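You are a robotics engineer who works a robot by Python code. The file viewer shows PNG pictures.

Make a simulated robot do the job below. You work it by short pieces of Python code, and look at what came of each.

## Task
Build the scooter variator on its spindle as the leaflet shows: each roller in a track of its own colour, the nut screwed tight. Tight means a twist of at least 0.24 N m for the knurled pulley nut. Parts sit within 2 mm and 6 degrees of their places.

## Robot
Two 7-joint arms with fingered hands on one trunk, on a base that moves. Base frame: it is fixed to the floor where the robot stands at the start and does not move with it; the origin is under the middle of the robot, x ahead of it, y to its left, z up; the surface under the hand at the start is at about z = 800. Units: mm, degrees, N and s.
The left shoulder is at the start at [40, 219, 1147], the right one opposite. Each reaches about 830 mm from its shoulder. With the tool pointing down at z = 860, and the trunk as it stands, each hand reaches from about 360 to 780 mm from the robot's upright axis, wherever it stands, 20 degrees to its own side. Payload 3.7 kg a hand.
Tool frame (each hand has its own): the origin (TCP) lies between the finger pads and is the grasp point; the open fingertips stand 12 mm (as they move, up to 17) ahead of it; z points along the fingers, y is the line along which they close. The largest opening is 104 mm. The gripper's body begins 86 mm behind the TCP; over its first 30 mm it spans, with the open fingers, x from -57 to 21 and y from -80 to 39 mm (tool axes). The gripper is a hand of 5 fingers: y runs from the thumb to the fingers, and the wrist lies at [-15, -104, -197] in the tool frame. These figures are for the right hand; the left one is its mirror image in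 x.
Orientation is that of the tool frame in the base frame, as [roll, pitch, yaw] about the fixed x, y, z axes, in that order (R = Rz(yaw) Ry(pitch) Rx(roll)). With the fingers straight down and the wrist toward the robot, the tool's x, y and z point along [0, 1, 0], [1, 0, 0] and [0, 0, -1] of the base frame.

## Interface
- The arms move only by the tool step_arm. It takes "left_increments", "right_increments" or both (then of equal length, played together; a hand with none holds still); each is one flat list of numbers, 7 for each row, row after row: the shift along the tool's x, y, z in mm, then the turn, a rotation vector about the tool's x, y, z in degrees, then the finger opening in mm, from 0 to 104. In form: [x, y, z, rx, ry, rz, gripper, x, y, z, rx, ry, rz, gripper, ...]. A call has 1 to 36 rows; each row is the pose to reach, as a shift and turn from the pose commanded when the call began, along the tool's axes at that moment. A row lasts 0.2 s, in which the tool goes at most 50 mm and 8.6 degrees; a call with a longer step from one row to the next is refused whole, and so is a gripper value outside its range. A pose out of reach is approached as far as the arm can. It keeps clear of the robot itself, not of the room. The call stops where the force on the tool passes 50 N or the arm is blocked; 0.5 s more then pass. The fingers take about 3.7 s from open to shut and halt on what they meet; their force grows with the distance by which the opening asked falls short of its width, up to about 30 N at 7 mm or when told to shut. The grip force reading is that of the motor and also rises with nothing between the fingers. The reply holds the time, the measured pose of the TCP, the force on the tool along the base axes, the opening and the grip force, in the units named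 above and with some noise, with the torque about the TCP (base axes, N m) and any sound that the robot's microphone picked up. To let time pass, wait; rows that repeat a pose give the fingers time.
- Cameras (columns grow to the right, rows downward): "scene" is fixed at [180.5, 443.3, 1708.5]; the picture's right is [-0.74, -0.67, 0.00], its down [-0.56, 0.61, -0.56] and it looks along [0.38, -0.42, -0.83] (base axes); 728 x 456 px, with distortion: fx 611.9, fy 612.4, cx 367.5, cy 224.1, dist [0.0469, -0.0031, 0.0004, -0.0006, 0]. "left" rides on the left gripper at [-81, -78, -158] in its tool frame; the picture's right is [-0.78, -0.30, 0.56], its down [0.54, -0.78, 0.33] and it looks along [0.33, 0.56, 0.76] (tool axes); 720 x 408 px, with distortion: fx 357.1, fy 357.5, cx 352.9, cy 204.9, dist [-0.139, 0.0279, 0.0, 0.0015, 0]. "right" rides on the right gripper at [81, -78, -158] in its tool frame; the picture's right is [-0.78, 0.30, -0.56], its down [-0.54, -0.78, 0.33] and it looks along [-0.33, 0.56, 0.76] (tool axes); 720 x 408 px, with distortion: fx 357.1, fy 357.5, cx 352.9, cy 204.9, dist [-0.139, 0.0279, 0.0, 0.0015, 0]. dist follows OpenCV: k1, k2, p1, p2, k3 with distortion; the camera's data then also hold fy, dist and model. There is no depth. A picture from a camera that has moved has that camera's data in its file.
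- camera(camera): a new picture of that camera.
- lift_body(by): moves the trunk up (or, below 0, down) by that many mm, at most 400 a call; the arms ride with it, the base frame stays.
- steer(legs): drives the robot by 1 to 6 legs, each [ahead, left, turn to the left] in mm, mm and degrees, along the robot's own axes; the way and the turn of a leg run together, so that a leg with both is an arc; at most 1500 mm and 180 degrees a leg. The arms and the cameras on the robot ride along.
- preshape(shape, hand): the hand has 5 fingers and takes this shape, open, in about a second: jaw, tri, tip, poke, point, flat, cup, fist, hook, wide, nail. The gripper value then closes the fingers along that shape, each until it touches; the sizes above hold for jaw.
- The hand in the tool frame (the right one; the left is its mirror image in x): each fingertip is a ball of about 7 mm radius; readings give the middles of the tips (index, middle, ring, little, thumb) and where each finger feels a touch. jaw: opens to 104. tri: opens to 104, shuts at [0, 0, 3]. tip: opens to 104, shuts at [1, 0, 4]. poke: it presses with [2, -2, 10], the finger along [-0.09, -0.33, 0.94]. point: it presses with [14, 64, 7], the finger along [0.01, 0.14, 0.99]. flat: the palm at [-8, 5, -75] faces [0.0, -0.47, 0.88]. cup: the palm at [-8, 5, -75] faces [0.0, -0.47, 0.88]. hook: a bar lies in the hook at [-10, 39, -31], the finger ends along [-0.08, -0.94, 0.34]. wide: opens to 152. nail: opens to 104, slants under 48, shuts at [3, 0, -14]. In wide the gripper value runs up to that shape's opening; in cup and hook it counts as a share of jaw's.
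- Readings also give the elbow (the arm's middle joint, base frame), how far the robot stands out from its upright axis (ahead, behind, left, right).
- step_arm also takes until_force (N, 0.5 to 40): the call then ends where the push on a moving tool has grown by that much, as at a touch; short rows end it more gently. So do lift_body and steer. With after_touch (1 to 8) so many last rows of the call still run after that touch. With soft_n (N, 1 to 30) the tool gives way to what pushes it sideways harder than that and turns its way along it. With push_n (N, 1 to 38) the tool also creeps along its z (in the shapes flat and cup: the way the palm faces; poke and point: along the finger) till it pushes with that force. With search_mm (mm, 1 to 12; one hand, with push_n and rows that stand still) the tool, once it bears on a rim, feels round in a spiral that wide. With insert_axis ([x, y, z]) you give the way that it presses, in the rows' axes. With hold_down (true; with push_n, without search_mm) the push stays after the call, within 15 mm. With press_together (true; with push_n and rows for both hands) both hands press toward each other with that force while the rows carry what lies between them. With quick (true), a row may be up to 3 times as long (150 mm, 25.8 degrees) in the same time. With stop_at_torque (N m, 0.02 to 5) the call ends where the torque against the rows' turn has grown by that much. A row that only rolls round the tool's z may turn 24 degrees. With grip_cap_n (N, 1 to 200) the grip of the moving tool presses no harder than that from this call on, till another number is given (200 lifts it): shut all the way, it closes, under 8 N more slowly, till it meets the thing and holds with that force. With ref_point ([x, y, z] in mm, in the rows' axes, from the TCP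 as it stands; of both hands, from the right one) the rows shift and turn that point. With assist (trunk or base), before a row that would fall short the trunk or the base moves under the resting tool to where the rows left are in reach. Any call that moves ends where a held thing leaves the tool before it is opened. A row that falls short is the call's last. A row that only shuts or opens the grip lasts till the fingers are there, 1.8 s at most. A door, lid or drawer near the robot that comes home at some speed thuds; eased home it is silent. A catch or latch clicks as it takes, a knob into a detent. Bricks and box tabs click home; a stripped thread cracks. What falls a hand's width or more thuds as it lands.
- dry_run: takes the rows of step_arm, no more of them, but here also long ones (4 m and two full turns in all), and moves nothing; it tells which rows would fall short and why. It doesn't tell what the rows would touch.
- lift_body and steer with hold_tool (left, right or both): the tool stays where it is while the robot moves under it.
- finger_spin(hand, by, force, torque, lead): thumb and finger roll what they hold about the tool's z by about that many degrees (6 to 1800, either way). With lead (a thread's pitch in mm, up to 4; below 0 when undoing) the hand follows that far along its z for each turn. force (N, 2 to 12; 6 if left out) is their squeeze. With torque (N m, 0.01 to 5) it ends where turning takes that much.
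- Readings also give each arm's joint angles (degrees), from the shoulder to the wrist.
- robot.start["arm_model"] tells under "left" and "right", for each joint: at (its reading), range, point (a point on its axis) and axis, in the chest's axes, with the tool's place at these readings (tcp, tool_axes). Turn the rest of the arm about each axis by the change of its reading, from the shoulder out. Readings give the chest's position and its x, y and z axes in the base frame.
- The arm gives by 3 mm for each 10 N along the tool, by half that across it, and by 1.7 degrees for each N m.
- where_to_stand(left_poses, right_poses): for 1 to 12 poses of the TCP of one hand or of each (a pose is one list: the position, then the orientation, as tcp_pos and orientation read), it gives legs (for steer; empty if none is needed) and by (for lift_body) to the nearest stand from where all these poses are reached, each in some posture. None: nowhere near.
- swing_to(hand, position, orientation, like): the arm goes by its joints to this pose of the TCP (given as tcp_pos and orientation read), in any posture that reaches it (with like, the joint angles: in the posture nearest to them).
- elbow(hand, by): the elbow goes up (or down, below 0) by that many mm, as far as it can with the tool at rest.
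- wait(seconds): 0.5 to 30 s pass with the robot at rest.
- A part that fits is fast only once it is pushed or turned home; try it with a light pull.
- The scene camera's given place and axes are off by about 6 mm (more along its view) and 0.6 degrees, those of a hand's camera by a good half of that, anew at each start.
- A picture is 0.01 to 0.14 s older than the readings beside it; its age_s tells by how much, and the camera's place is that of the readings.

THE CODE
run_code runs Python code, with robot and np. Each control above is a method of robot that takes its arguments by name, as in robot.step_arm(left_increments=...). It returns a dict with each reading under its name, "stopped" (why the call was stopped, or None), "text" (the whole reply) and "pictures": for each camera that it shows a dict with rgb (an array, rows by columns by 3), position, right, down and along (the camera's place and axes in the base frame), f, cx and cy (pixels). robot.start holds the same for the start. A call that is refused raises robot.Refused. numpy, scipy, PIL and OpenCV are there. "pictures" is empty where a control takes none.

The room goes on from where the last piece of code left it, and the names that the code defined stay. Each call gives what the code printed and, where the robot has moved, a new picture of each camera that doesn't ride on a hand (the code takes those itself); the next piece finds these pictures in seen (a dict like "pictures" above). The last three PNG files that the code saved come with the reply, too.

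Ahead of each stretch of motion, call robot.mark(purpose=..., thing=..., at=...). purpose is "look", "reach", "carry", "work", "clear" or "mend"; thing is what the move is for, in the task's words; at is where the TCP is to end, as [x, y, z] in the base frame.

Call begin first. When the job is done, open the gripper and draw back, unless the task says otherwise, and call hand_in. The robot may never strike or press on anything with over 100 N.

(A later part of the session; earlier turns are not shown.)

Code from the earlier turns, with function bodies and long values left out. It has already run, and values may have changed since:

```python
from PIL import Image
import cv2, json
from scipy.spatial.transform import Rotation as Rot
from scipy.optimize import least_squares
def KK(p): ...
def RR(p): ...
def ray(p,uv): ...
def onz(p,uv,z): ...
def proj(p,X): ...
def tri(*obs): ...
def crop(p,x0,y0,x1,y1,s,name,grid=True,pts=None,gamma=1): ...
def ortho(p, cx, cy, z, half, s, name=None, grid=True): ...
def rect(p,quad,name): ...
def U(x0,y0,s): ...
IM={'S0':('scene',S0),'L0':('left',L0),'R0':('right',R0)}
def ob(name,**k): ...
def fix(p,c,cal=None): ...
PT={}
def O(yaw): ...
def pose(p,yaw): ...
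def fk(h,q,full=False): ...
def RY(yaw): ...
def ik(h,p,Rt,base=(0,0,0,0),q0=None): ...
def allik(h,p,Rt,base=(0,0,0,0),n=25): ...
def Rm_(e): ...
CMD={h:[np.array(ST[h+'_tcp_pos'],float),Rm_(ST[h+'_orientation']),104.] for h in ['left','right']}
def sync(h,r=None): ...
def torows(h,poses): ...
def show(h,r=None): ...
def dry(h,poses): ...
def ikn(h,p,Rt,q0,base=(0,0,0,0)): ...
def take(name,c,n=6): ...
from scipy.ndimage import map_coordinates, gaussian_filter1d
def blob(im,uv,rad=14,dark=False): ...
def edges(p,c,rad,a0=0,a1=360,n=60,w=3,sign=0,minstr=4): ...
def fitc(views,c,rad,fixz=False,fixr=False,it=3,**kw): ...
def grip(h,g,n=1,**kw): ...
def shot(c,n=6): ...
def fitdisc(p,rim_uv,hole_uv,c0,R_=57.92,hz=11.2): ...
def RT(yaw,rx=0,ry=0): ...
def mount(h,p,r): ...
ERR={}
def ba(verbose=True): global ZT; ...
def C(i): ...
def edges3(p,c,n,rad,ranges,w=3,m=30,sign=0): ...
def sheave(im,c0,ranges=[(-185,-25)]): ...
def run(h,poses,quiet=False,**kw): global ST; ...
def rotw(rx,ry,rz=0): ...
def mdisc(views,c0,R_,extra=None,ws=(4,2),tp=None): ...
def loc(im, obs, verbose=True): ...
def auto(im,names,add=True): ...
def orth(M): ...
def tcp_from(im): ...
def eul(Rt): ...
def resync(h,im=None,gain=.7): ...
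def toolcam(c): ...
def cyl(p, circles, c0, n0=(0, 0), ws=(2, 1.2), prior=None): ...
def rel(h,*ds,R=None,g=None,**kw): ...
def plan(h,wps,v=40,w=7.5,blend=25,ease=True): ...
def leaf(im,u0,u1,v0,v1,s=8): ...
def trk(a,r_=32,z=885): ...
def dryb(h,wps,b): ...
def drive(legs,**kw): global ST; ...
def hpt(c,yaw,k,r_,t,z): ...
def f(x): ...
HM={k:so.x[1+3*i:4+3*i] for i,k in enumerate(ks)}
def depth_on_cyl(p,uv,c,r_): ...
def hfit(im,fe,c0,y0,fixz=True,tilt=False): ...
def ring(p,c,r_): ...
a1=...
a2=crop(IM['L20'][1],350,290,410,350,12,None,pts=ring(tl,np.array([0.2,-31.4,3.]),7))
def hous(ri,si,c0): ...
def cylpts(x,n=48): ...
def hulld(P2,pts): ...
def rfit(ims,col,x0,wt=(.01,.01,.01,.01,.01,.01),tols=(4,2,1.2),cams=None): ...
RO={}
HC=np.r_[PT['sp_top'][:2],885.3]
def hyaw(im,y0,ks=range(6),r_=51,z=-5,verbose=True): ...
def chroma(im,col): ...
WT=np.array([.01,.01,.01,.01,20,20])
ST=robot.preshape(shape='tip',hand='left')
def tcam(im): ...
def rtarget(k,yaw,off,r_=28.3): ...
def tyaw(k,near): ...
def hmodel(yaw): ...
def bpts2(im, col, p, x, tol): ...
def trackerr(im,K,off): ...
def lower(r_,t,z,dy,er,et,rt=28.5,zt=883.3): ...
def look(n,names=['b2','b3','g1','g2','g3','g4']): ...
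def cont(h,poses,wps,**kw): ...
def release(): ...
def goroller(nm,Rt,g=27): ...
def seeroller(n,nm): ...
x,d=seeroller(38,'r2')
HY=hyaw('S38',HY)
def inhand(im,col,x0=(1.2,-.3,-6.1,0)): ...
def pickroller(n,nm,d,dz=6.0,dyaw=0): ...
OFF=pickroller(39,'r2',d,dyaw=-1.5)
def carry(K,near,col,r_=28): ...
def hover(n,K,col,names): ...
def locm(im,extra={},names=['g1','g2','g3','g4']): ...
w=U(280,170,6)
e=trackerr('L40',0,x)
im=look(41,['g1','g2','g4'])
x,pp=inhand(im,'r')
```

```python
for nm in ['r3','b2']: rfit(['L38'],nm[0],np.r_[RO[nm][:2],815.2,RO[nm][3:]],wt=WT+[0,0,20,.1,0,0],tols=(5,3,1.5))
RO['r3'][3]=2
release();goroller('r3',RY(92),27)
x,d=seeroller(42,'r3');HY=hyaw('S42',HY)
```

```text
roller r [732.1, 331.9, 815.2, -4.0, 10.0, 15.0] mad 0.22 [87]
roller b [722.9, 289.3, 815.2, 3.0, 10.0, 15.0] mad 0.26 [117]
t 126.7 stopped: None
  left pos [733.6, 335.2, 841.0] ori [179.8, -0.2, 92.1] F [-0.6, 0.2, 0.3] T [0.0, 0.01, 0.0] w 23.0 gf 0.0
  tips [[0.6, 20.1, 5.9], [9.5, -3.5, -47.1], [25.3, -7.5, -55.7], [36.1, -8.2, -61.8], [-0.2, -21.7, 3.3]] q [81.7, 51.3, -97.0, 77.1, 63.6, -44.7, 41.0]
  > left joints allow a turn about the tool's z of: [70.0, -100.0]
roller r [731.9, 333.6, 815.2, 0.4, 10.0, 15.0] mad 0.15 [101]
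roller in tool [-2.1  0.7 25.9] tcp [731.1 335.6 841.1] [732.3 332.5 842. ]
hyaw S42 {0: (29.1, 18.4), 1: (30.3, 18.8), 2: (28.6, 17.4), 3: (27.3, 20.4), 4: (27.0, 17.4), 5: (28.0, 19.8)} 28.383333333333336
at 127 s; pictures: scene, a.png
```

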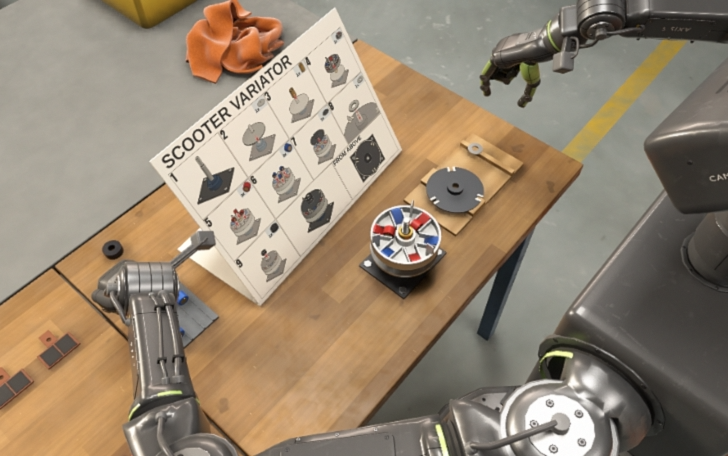

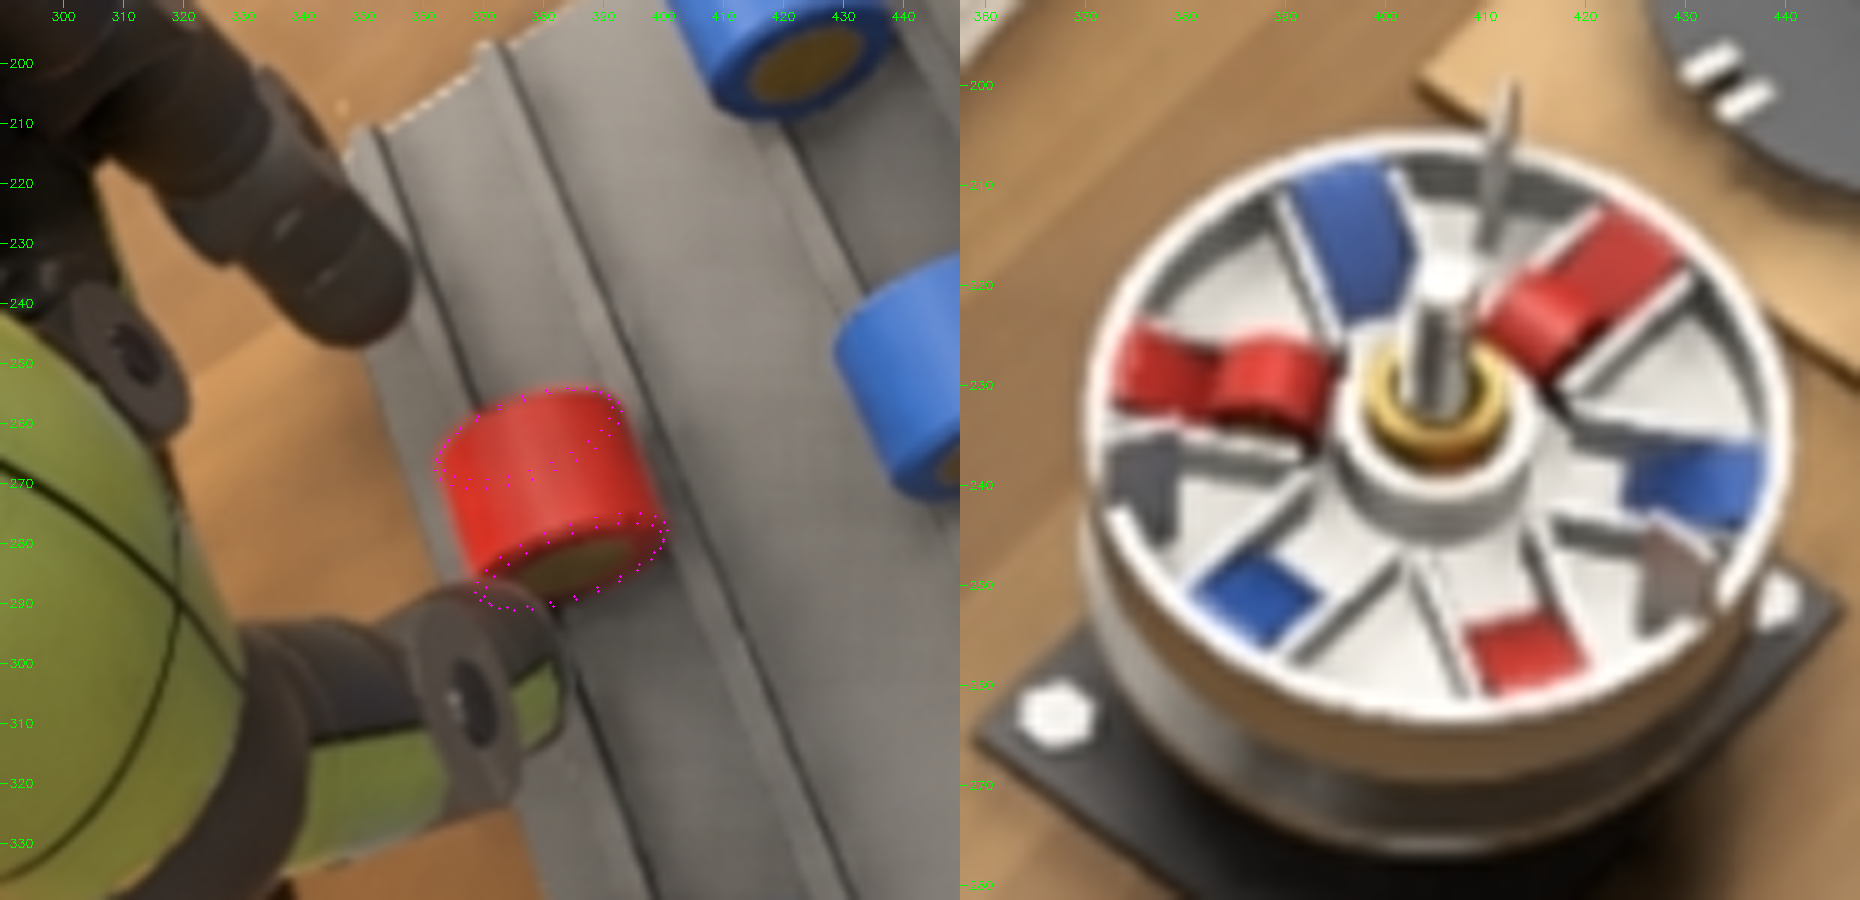

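```python
OFF=pickroller(43,'r3',d*[.8,.8,1],dyaw=-1)
if OFF is not None and ST['left_grasp_force']>4 and ST['left_width']>6:
    OFF[3]=-1
    if carry(2,-30,'red',28.3): e=hover(44,2,'r',['g1','g2','g3','g4'])
```

```text
t 129.7 stopped: None
  left pos [731.5, 332.2, 822.1] ori [-180.0, -0.3, 91.2] F [-0.3, -0.3, 0.2] T [0.01, -0.02, 0.0] w 8.8 gf 7.8
  tips [[-0.9, 12.0, 3.4], [8.2, -3.8, -52.2], [25.5, -6.9, -62.1], [35.6, -8.0, -66.4], [0.6, -13.1, 2.8]] q [79.5, 50.5, -97.1, 75.8, 62.6, -42.5, 40.9]
  > left_mean force: [0.12, -0.04, 0.2]
  > left_touch: [[0.6, 7.1, 4.3], -, -, -, [-0.3, -7.6, 3.3]]
  > right_mean force: [-0.13, 0.2, -0.07]
  > left joints allow a turn about the tool's z of: [70.0, -100.0]
in hand [ 2.1  0.5 -6.3 -2.6] 76 19
t 134.4 stopped: None
  left pos [483.2, -0.1, 911.9] ori [180.0, 0.0, -30.6] F [0.0, 0.0, 0.1] T [0.01, 0.0, 0.0] w 8.4 gf 8.1
  tips [[-0.9, 12.0, 3.4], [8.1, -2.8, -58.8], [24.8, -4.2, -65.5], [36.2, -6.3, -70.4], [0.6, -13.1, 2.8]] q [83.1, 29.1, -87.4, 101.0, 113.5, -67.0, -54.9]
  > left_touch: [[-1.4, 6.4, 3.9], -, -, -, [-0.8, -7.9, 2.9]]
  > left joints allow a turn about the tool's z of: [140.0, -190.0]
L44 err [-0.39, -0.42, 0.7, -0.05, -0.07, -0.04] res {'g1': [-0.2, -3.5], 'g2': [-2.9, 2.7], 'g3': [0.5, -1.8], 'g4': [0.4, 0.6]}
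in hand [ 1.9  0.4 -6.2 -2.7] 77 15
hyaw L44 {1: (37.3, 10.6), 2: (32.5, 19.0), 3: (27.8, 18.0), 4: (17.0, 6.4)} 30.15
roller r 29.2 t 0.0 z 906.2 dyaw -0.1
at 134 s; pictures: scene, b.png, a.png
```

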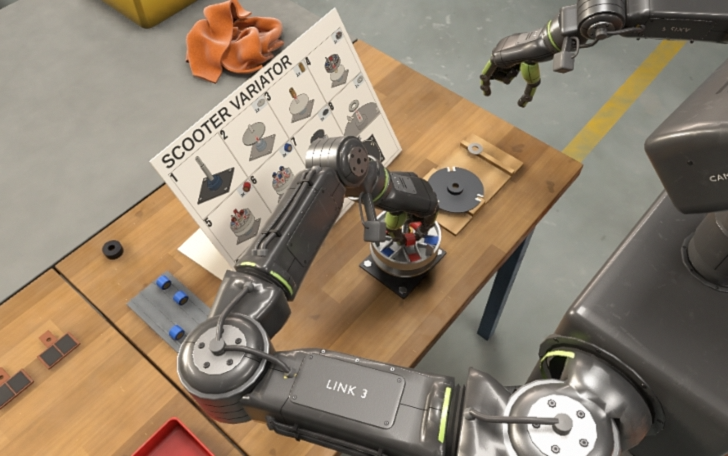

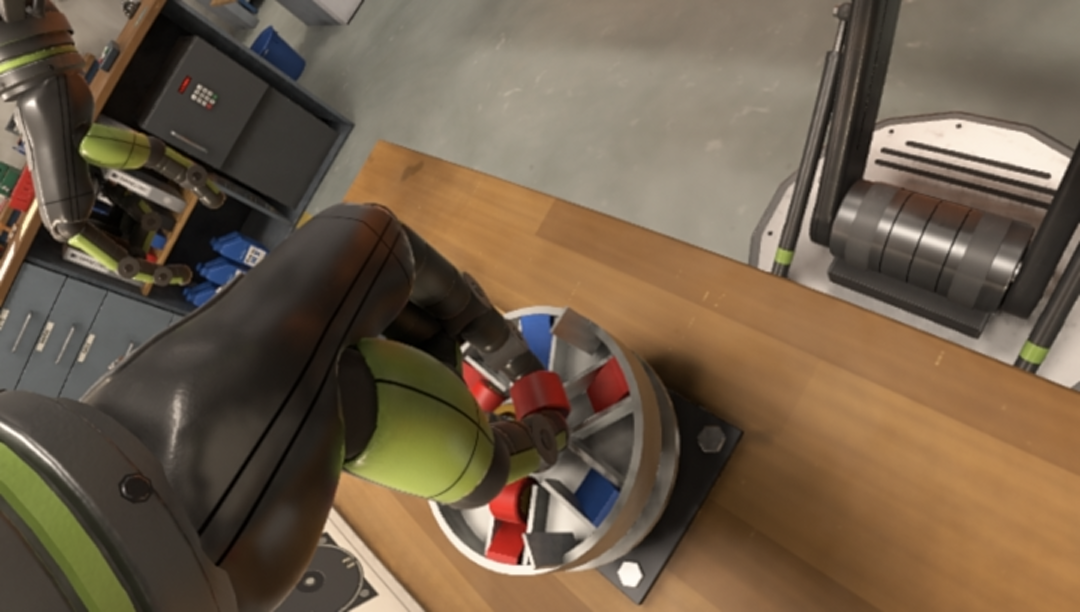

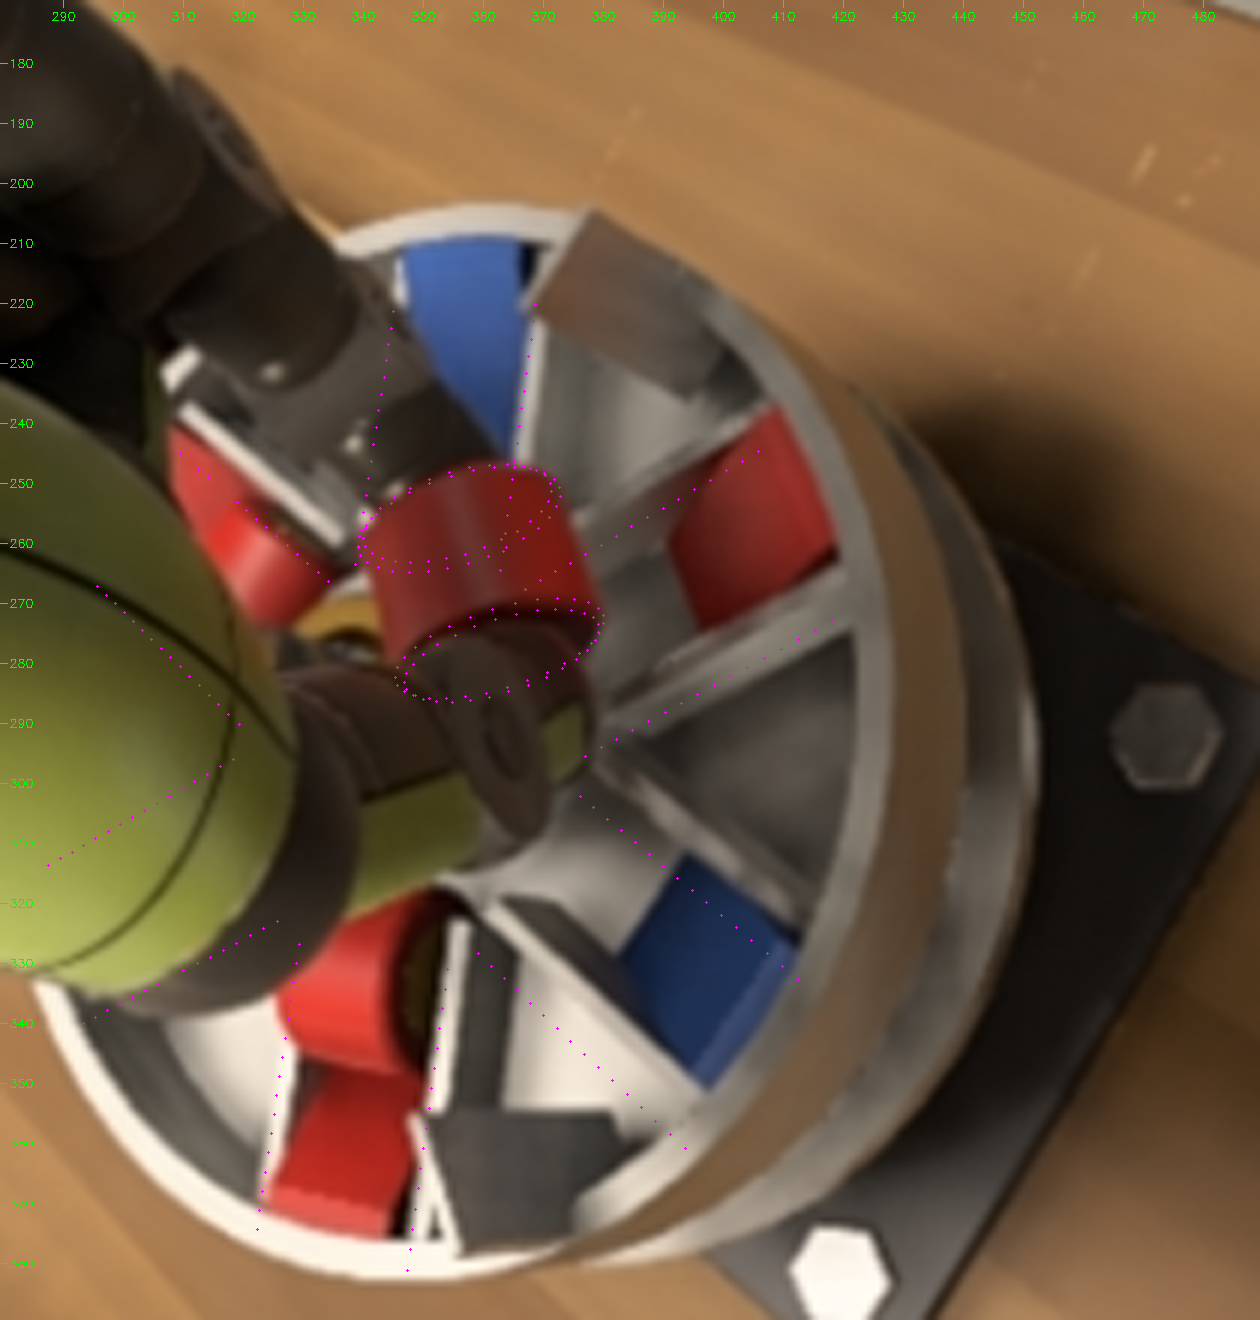

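```python
ERR.pop('L44')
print(proj(C('L44'),[PT['b1'],PT['b2']]),w(840,1277),w(1166,737),tcp_from('L44')[0],CMD['left'][0])
loc('L44',{'b1':w(840,1277),'b2':w(1165,736)})
HM['ramp1']=np.array([52.9,7.9,-4.6]);HM['wall_in'][2]=-5.5;HM['wall_out'][2]=-5.5
fe=[('fin_out',2.5,0,w(590,213)),('fin_in',2.5,0,w(524,310)),('fin_in',.5,0,w(417,1118)),('fin_out',.5,0,w(455,1250)),('wall_in',0,1,w(461,925)),('wall_in',1,-1,w(492,907)),('wall_in',4,-1,w(340,540)),('wall_out',4,-1,w(184,408)),('ramp1',2,1,w(775,404)),('ramp1',2,-1,w(837,545)),('ramp1',1,1,w(800,943)),('ramp1',1,-1,w(708,1092))]
xf=hfit('L44',fe[4:],HC,HY);print(HC)
x,pp=inhand('L44','r');x[3]=-.5;e=trackerr('L44',2,x)
crop(IM['L44'][1],280,170,490,390,6,'a.png',pts=np.r_[pp,proj(C('L44'),hmodel(HY))])
```

```text
[[419.1 387.1]
 [473.2 296.3]] [419.5 382.3] [473.8 292.3] [481.1   1.3 912.6] [481.5   0.2 913. ]
L44 err [-0.45, 2.01, -0.94, 0.18, 0.02, -0.02] res {'b1': [0.1, 0.3], 'b2': [-0.1, -0.1]}
housing [503.92, -17.01, 885.3, 28.75, 0.0, 0.0] res 0.57
[505.  -16.6 885.3]
in hand [ 1.9  0.4 -6.2 -2.7] 77 15
roller r 27.9 t -3.4 z 906.7 dyaw 0.6
at 134 s; pictures: a.png
```

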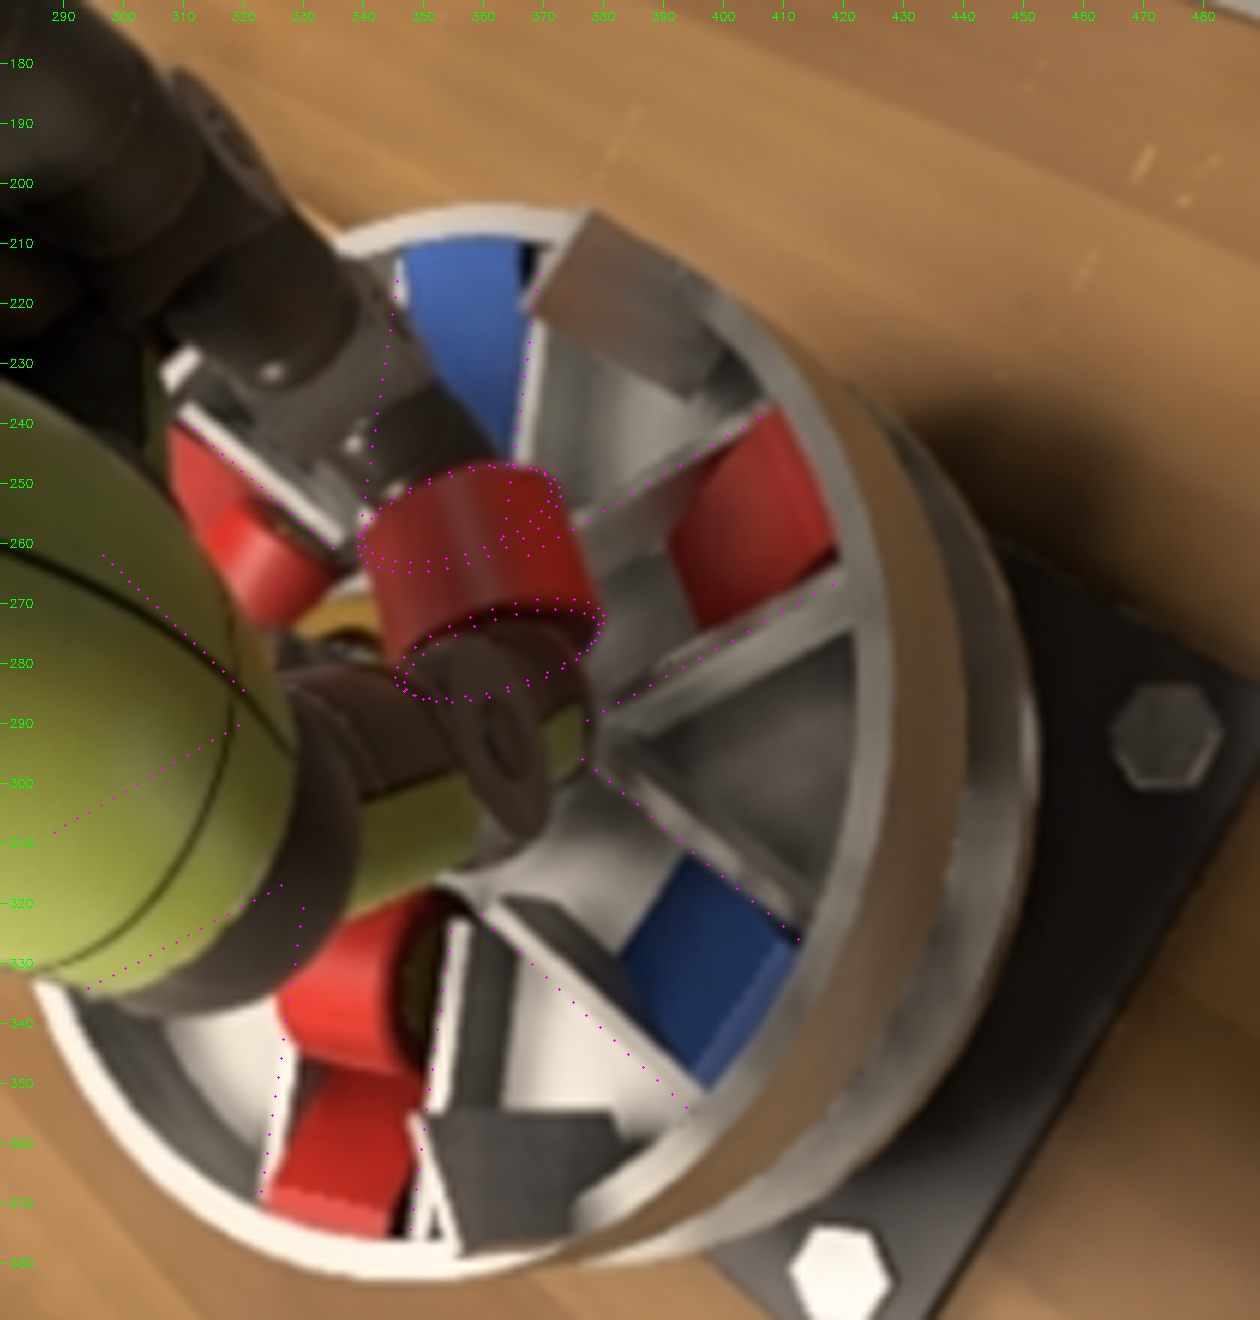

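```python
def stage(e,rt=28.3,zt=893,gain=.85):
    r_,t,z,dy,er,et=e;d=((rt-r_)*er-t*et)*gain;Rn=rotw(0,0,-dy)@CMD['left'][1]
    run('left',rel('left',d+[0,0,(zt-z)*.6],d+[0,0,zt-z],R=Rn,v=4.5,blend=0,ease=False),until_force=2.5)
def final(e,rt=28.3,zt=883.2,gain=.7):
    r_,t,z,dy,er,et=e;d=((rt-r_)*er-t*et)*gain
    run('left',rel('left',d+[0,0,-2.5],d+[0,0,zt-z],v=3,blend=0,ease=False),until_force=2.5)
stage(e,28.8)
take('L45','left');ERR['L45']=ERR['L44']*.5;locm('L45',{},['b1','b2']);e=trackerr('L45',2,x)
a1=crop(IM['L45'][1],300,190,440,350,6,None,pts=proj(C('L45'),hmodel(HY)))
if abs(e[1])<1.8 and abs(e[0]-28.5)<2.5:
    final(e,28.8)
take('L46','left');a2=crop(IM['L46'][1],300,190,440,350,6,None);Image.fromarray(np.hstack([a1,a2])).save('a.png')
```

```text
t 135.7 stopped: None
  left pos [479.9, 0.6, 900.4] ori [-180.0, 0.2, -31.1] F [-0.4, 0.3, -0.3] T [0.0, -0.01, -0.01] w 6.7 gf 8.4
  tips [[-0.9, 11.0, 4.9], [8.1, -2.8, -58.8], [25.1, -4.5, -65.5], [36.6, -6.9, -69.8], [-0.9, -14.2, 3.3]] q [81.7, 29.0, -88.0, 101.1, 112.4, -66.3, -55.6]
  > left_touch: [[-1.0, 7.1, 3.9], -, -, -, [-0.9, -7.5, 3.8]]
  > left joints allow a turn about the tool's z of: [140.0, -190.0]
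Traceback (most recent call last):
  File "code72", line 9, in <module>
    take('L45','left');ERR['L45']=ERR['L44']*.5;locm('L45',{},['b1','b2']);e=trackerr('L45',2,x)
                                                ~~~~^^^^^^^^^^^^^^^^^^^^^^
  File "code68", line 9, in locm
    loc(im,o)
    ~~~^^^^^^
  File "code31", line 8, in loc
    so=least_squares(f,np.zeros(6)); ERR[im]=so.x
  File "code31", line 6, in f
    q=fix(p,c,{c:CAL[c]+e}); d=np.concatenate([(proj(q,PT[n])-uv)/.3 for n,uv in obs.items()])
                               ~~~~~~~~~~~~~~^^^^^^^^^^^^^^^^^^^^^^^^^^^^^^^^^^^^^^^^^^^^^^^^^
ValueError: need at least one array to concatenate
at 136 s; pictures: scene
```

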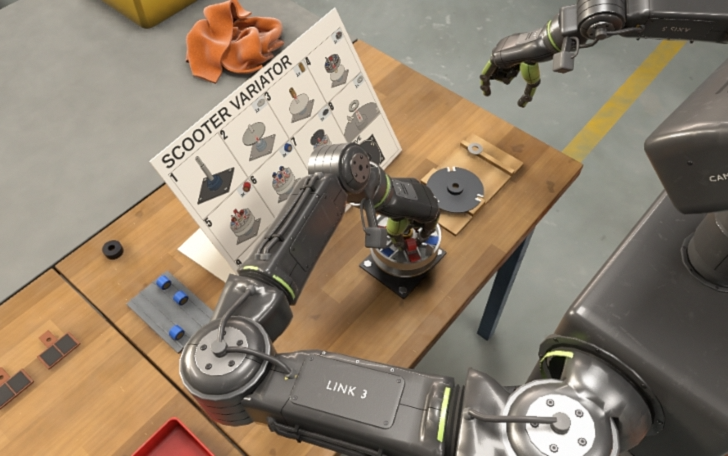

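```python
def track(im0,im1,X,uv0,rad=7,sr=10):
    g0=IM[im0][1]['rgb'].astype(np.float32);g1=IM[im1][1]['rgb'].astype(np.float32)
    uv1=uv0+proj(C(im1),X)-proj(C(im0),X);sc=np.linalg.norm(X-C(im0)['position'])/np.linalg.norm(X-C(im1)['position'])
    def patch(g,c,r_,s_): 
        t=np.arange(-r_,r_+.01,.25)/s_;A,B=np.meshgrid(c[0]+t,c[1]+t);return cv2.remap(g,A.astype(np.float32),B.astype(np.float32),cv2.INTER_LINEAR,borderMode=cv2.BORDER_REPLICATE)
    m=cv2.matchTemplate(patch(g1,uv1,rad+sr,1),patch(g0,uv0,rad,sc),cv2.TM_CCOEFF_NORMED);_,mx,_,lc=cv2.minMaxLoc(m)
    return uv1+np.array(lc)*.25-sr,mx
def trackfe(im0,im1,fe,c,yaw):
    out=[]
    for k,j,sg,uv in fe:
        r_,t,z=HM[k];q,m=track(im0,im1,hpt(c,yaw,j,r_,sg*t,z),uv)
        if m>.85: out.append((k,j,sg,q))
    print('tracked',len(out),'of',len(fe));return out
def trackerr(im,K,off,hp=None):
    c0,yw=(HC,HY) if hp is None else (hp[:3],hp[3])
    pt,Rt=tcp_from(im);c=pt+Rt@[off[1],off[0],-off[2]];a=np.radians(yw+60*K);er=np.array([np.cos(a),np.sin(a),0]);et=np.array([-er[1],er[0],0])
    r_,t=(c-c0)@er,(c-c0)@et;dy=(eul(Rt)[2]+off[3]-yw-60*K+90)%180-90
    print('roller r %.1f t %.1f z %.1f dyaw %.1f'%(r_,t,c[2],dy));return r_,t,c[2],dy,er,et
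trackerr('L44',2,x,xf)
loc('L45',{n:track('L44','L45',PT[n],uv,10)[0] for n,uv in [('b1',w(840,1277)),('b2',w(1165,736))]})
fe2=trackfe('L44','L45',fe[4:],xf[:3],xf[3]);xf2=hfit('L45',fe2,HC,HY);e=trackerr('L45',2,x,xf2)
crop(IM['L45'][1],280,170,490,390,6,'a.png',pts=np.r_[proj(C('L45'),hmodel(xf2[3])+xf2[:3]-HC),[f_[3] for f_ in fe2]])
```

```text
roller r 27.1 t -4.5 z 906.7 dyaw 0.3
L45 err [0.78, 2.3, -1.34, 0.22, -0.06, 0.05] res {'b1': [0.3, 0.5], 'b2': [-0.2, -0.1]}
tracked 6 of 8
housing [504.38, -17.23, 885.3, 29.32, 0.0, 0.0] res 0.62
roller r 29.2 t -2.4 z 893.6 dyaw -0.8
at 136 s; pictures: a.png
```

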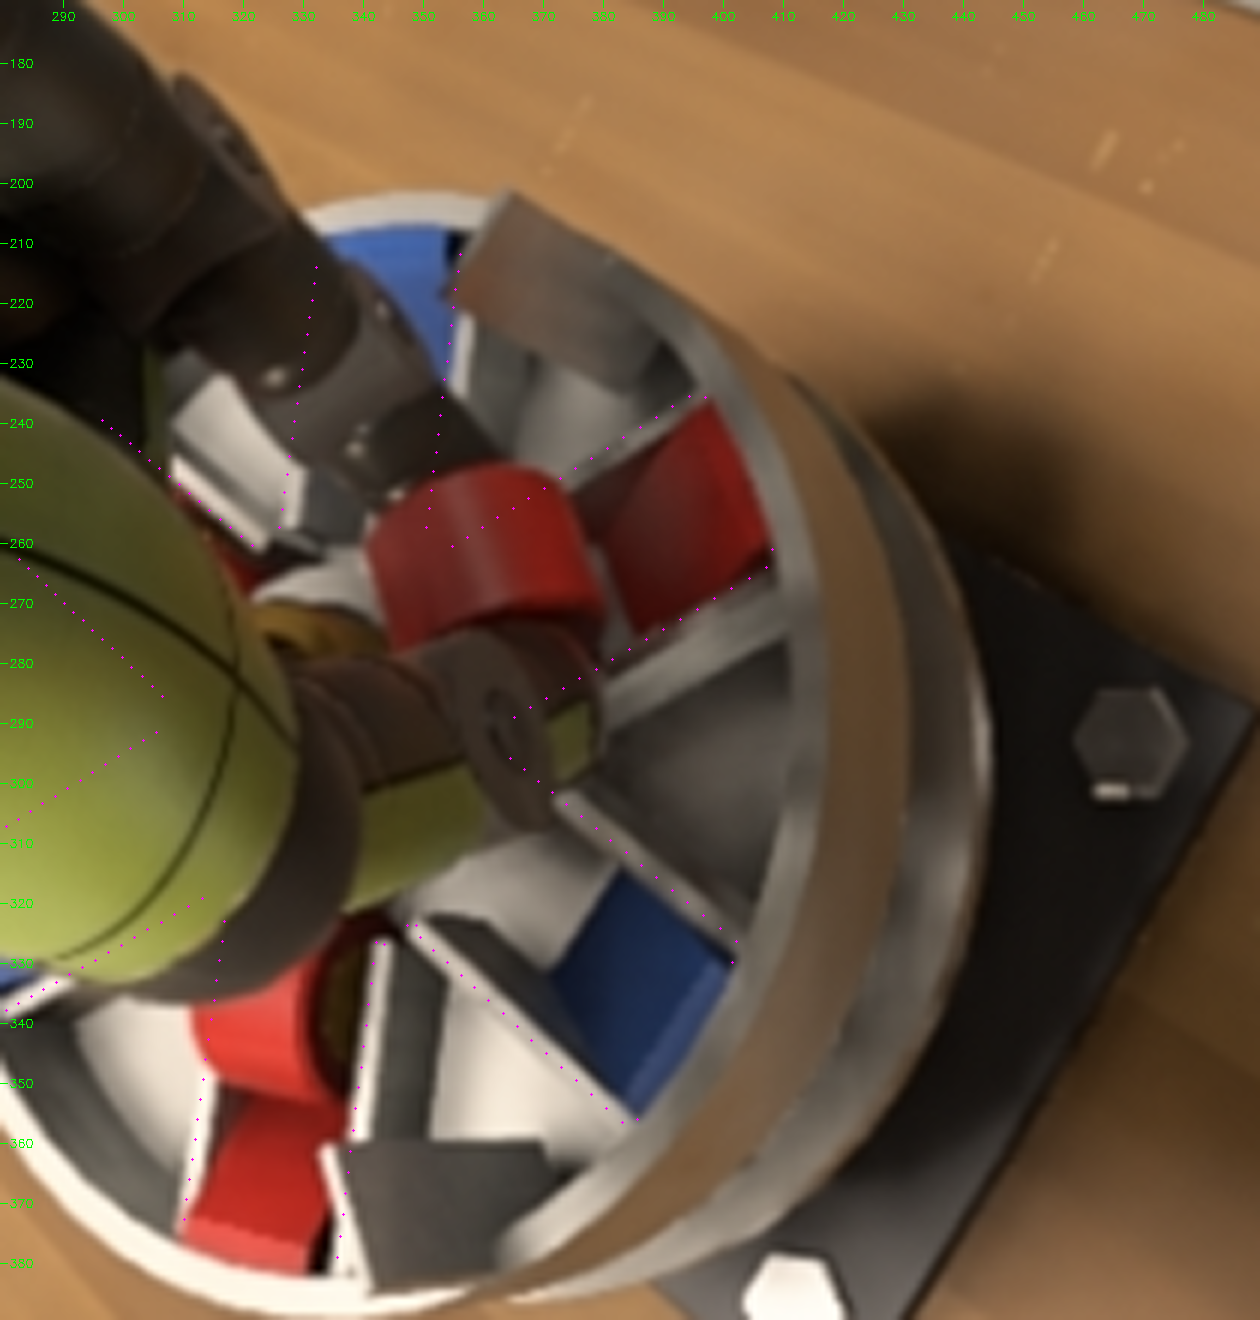

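```python
x,pp=inhand('L45','r');x[3]=0;e=list(trackerr('L45',2,x,xf2));e[1]+=.7
final(e,28.8,gain=1)
take('L46','left');crop(IM['L46'][1],300,200,440,330,8,'a.png')
```

```text
in hand [ 1.5 -0.1 -6.2 -1.3] 77 19
roller r 29.7 t -2.8 z 893.6 dyaw -0.3
t 137.0 stopped: None
  left pos [478.9, -3.1, 888.8] ori [179.9, 0.2, -31.1] F [0.5, 0.3, 1.2] T [-0.03, 0.02, 0.02] w 6.6 gf 7.9
  tips [[-0.9, 11.0, 4.9], [8.1, -2.8, -58.8], [25.1, -4.5, -65.5], [36.6, -6.9, -69.8], [-0.9, -14.2, 3.3]] q [80.5, 28.4, -88.4, 100.4, 111.4, -65.5, -56.1]
  > left_touch: [[-1.9, 7.7, 5.1], -, -, -, [-1.2, -8.9, 3.7]]
  > left joints allow a turn about the tool's z of: [140.0, -190.0]
at 137 s; pictures: scene, a.png
```

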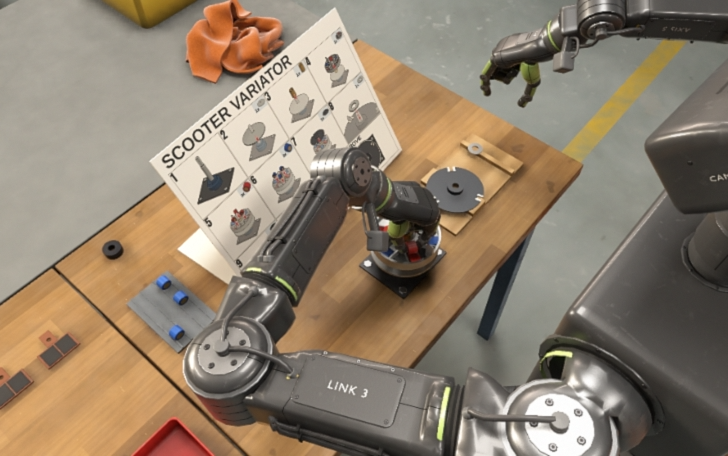

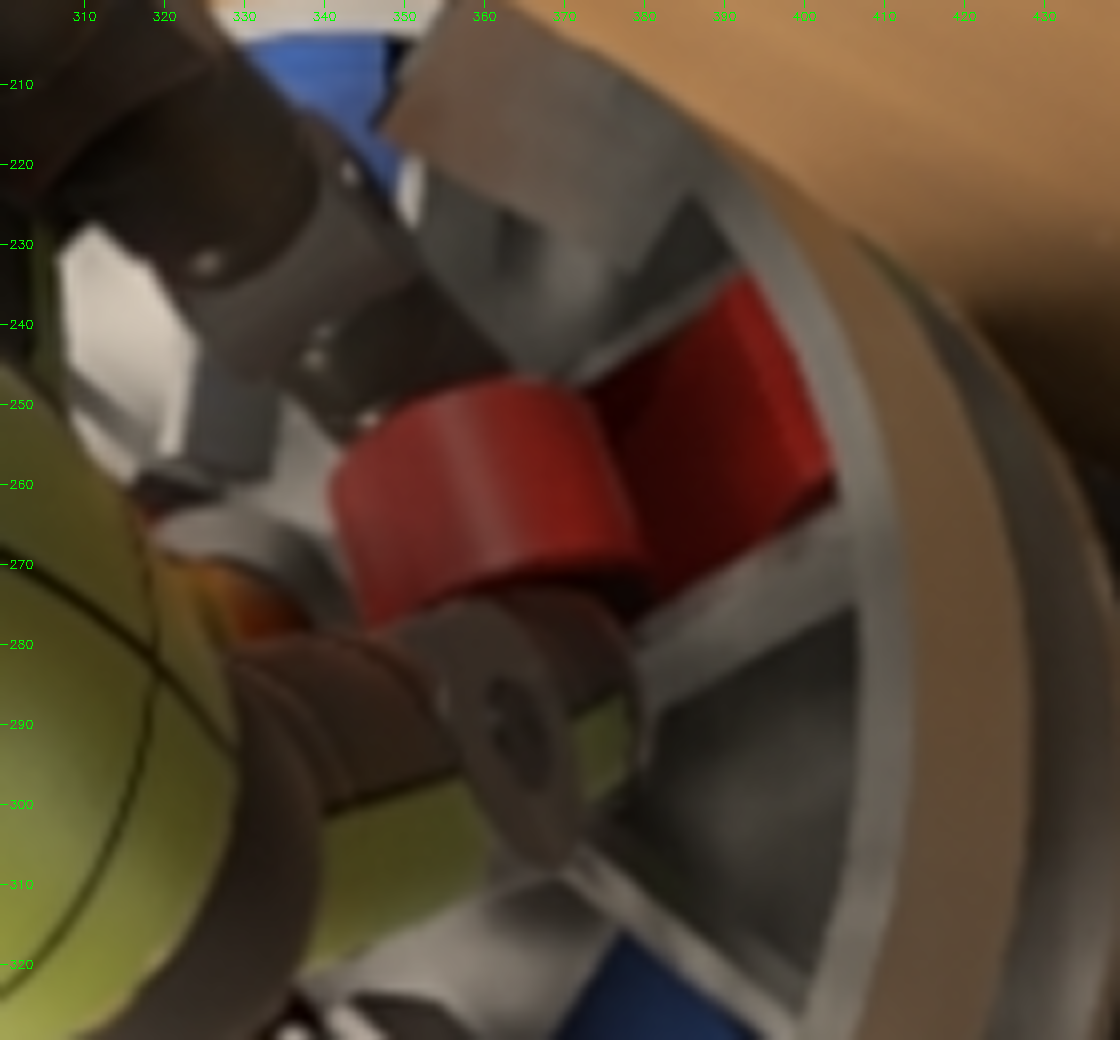

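```python
def goroller(nm,Rt,g=27,pre=[-8,-4,40]):
    x=RO[nm];p=CMD['left'][0].copy();tg=np.r_[x[:2],842]-1.6*Rt[:,1]+[-.5,-1,0]
    robot.mark(purpose='reach',thing=('red' if nm[0]=='r' else 'blue')+' roller',at=[float(tg[0]),float(tg[1]),821])
    ps=plan('left',[(np.r_[p[:2],952],None,None),([575,130,945],Rot.concatenate([Rot.from_matrix(CMD['left'][1]),Rot.from_matrix(Rt)]).mean().as_matrix(),None),(tg+pre,Rt,None),(tg,Rt,None)],v=40,w=8,blend=26)
    run('left',[(a,b,c if i<5 else g) for i,(a,b,c) in enumerate(ps)])
release();goroller('b1',RY(91.5),27)
x,d=seeroller(47,'b1');HY=hyaw('S47',HY)
```

```text
t 143.0 stopped: None
  left pos [677.9, 332.8, 841.4] ori [-179.8, 0.0, 91.7] F [-0.5, 0.2, 1.5] T [0.0, -0.02, -0.01] w 29.4 gf 0.1
  tips [[1.0, 20.2, 4.3], [8.0, -3.8, -47.3], [24.5, -6.5, -56.3], [36.3, -8.1, -62.2], [0.0, -22.4, 2.6]] q [81.9, 60.0, -98.2, 92.5, 56.9, -47.1, 49.4]
  > left joints allow a turn about the tool's z of: [100.0, -140.0]
roller b [681.3, 333.5, 815.2, 4.8, 10.0, 15.0] mad 0.22 [89]
roller in tool [ 0.7  2.7 26.6] tcp [678.6 332.6 841.8] [677.3 331.8 842. ]
hyaw S47 {0: (27.0, 18.4), 1: (27.8, 19.2), 2: (29.1, 13.4), 3: (28.8, 20.0), 4: (28.1, 17.4), 5: (27.7, 19.8)} 27.879999999999995
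at 143 s; pictures: scene, a.png
```

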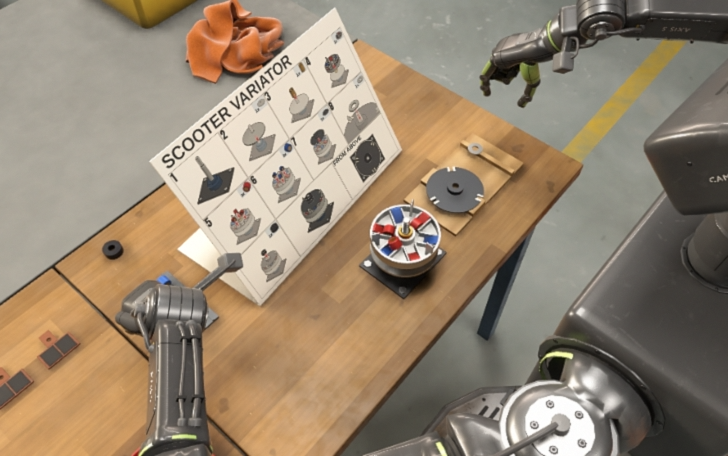

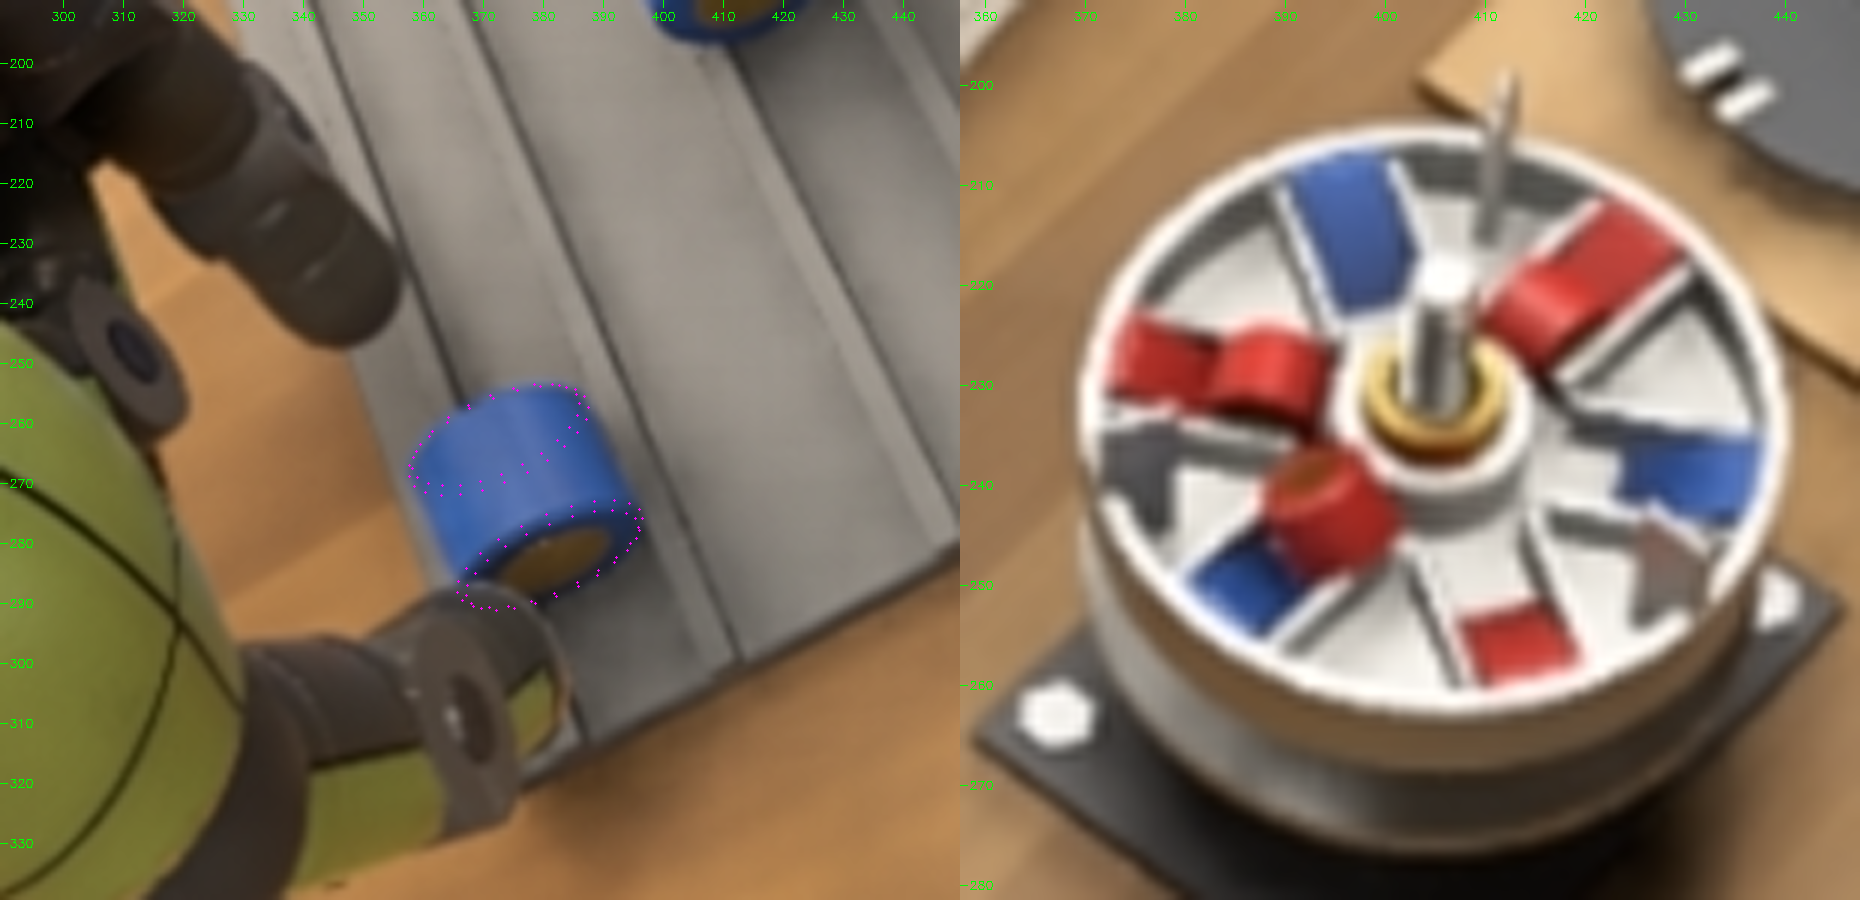

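```python
c=onz(C('S47'),(394.5,242.3),885);print(c,c-HC)
robot.mark(purpose='mend',thing='red roller',at=[float(c[0]),float(c[1]),892])
p=CMD['left'][0]
ps=plan('left',[(p+[-10,-15,50],None,None),([c[0]+12,c[1]+50,945],RY(80),None),([c[0],c[1]+2,925],RY(80),None)],v=40,blend=30)
run('left',[(a,b,36) for a,b,_ in ps])
take('L48','left');take('S48','scene')
crop(IM['L48'][1],0,0,720,408,1.5,'b.png',False);crop(IM['L48'][1],320,200,470,340,9,'a.png')
```

```text
[504.7   9.7 885. ] [-0.3 26.4 -0.3]
t 146.2 stopped: None
  left pos [505.8, 14.2, 925.5] ori [179.8, -0.1, 80.1] F [0.2, -0.1, 0.0] T [-0.03, -0.02, 0.0] w 37.5 gf 0.1
  tips [[-0.2, 24.8, 4.4], [8.0, -3.8, -47.3], [24.5, -6.5, -56.3], [36.3, -8.1, -62.2], [0.3, -25.3, 2.9]] q [89.0, 25.3, -94.2, 127.7, 49.1, -89.2, 93.9]
  > left joints allow a turn about the tool's z of: [240.0, -90.0]
at 146 s; pictures: scene, b.png, a.png
```

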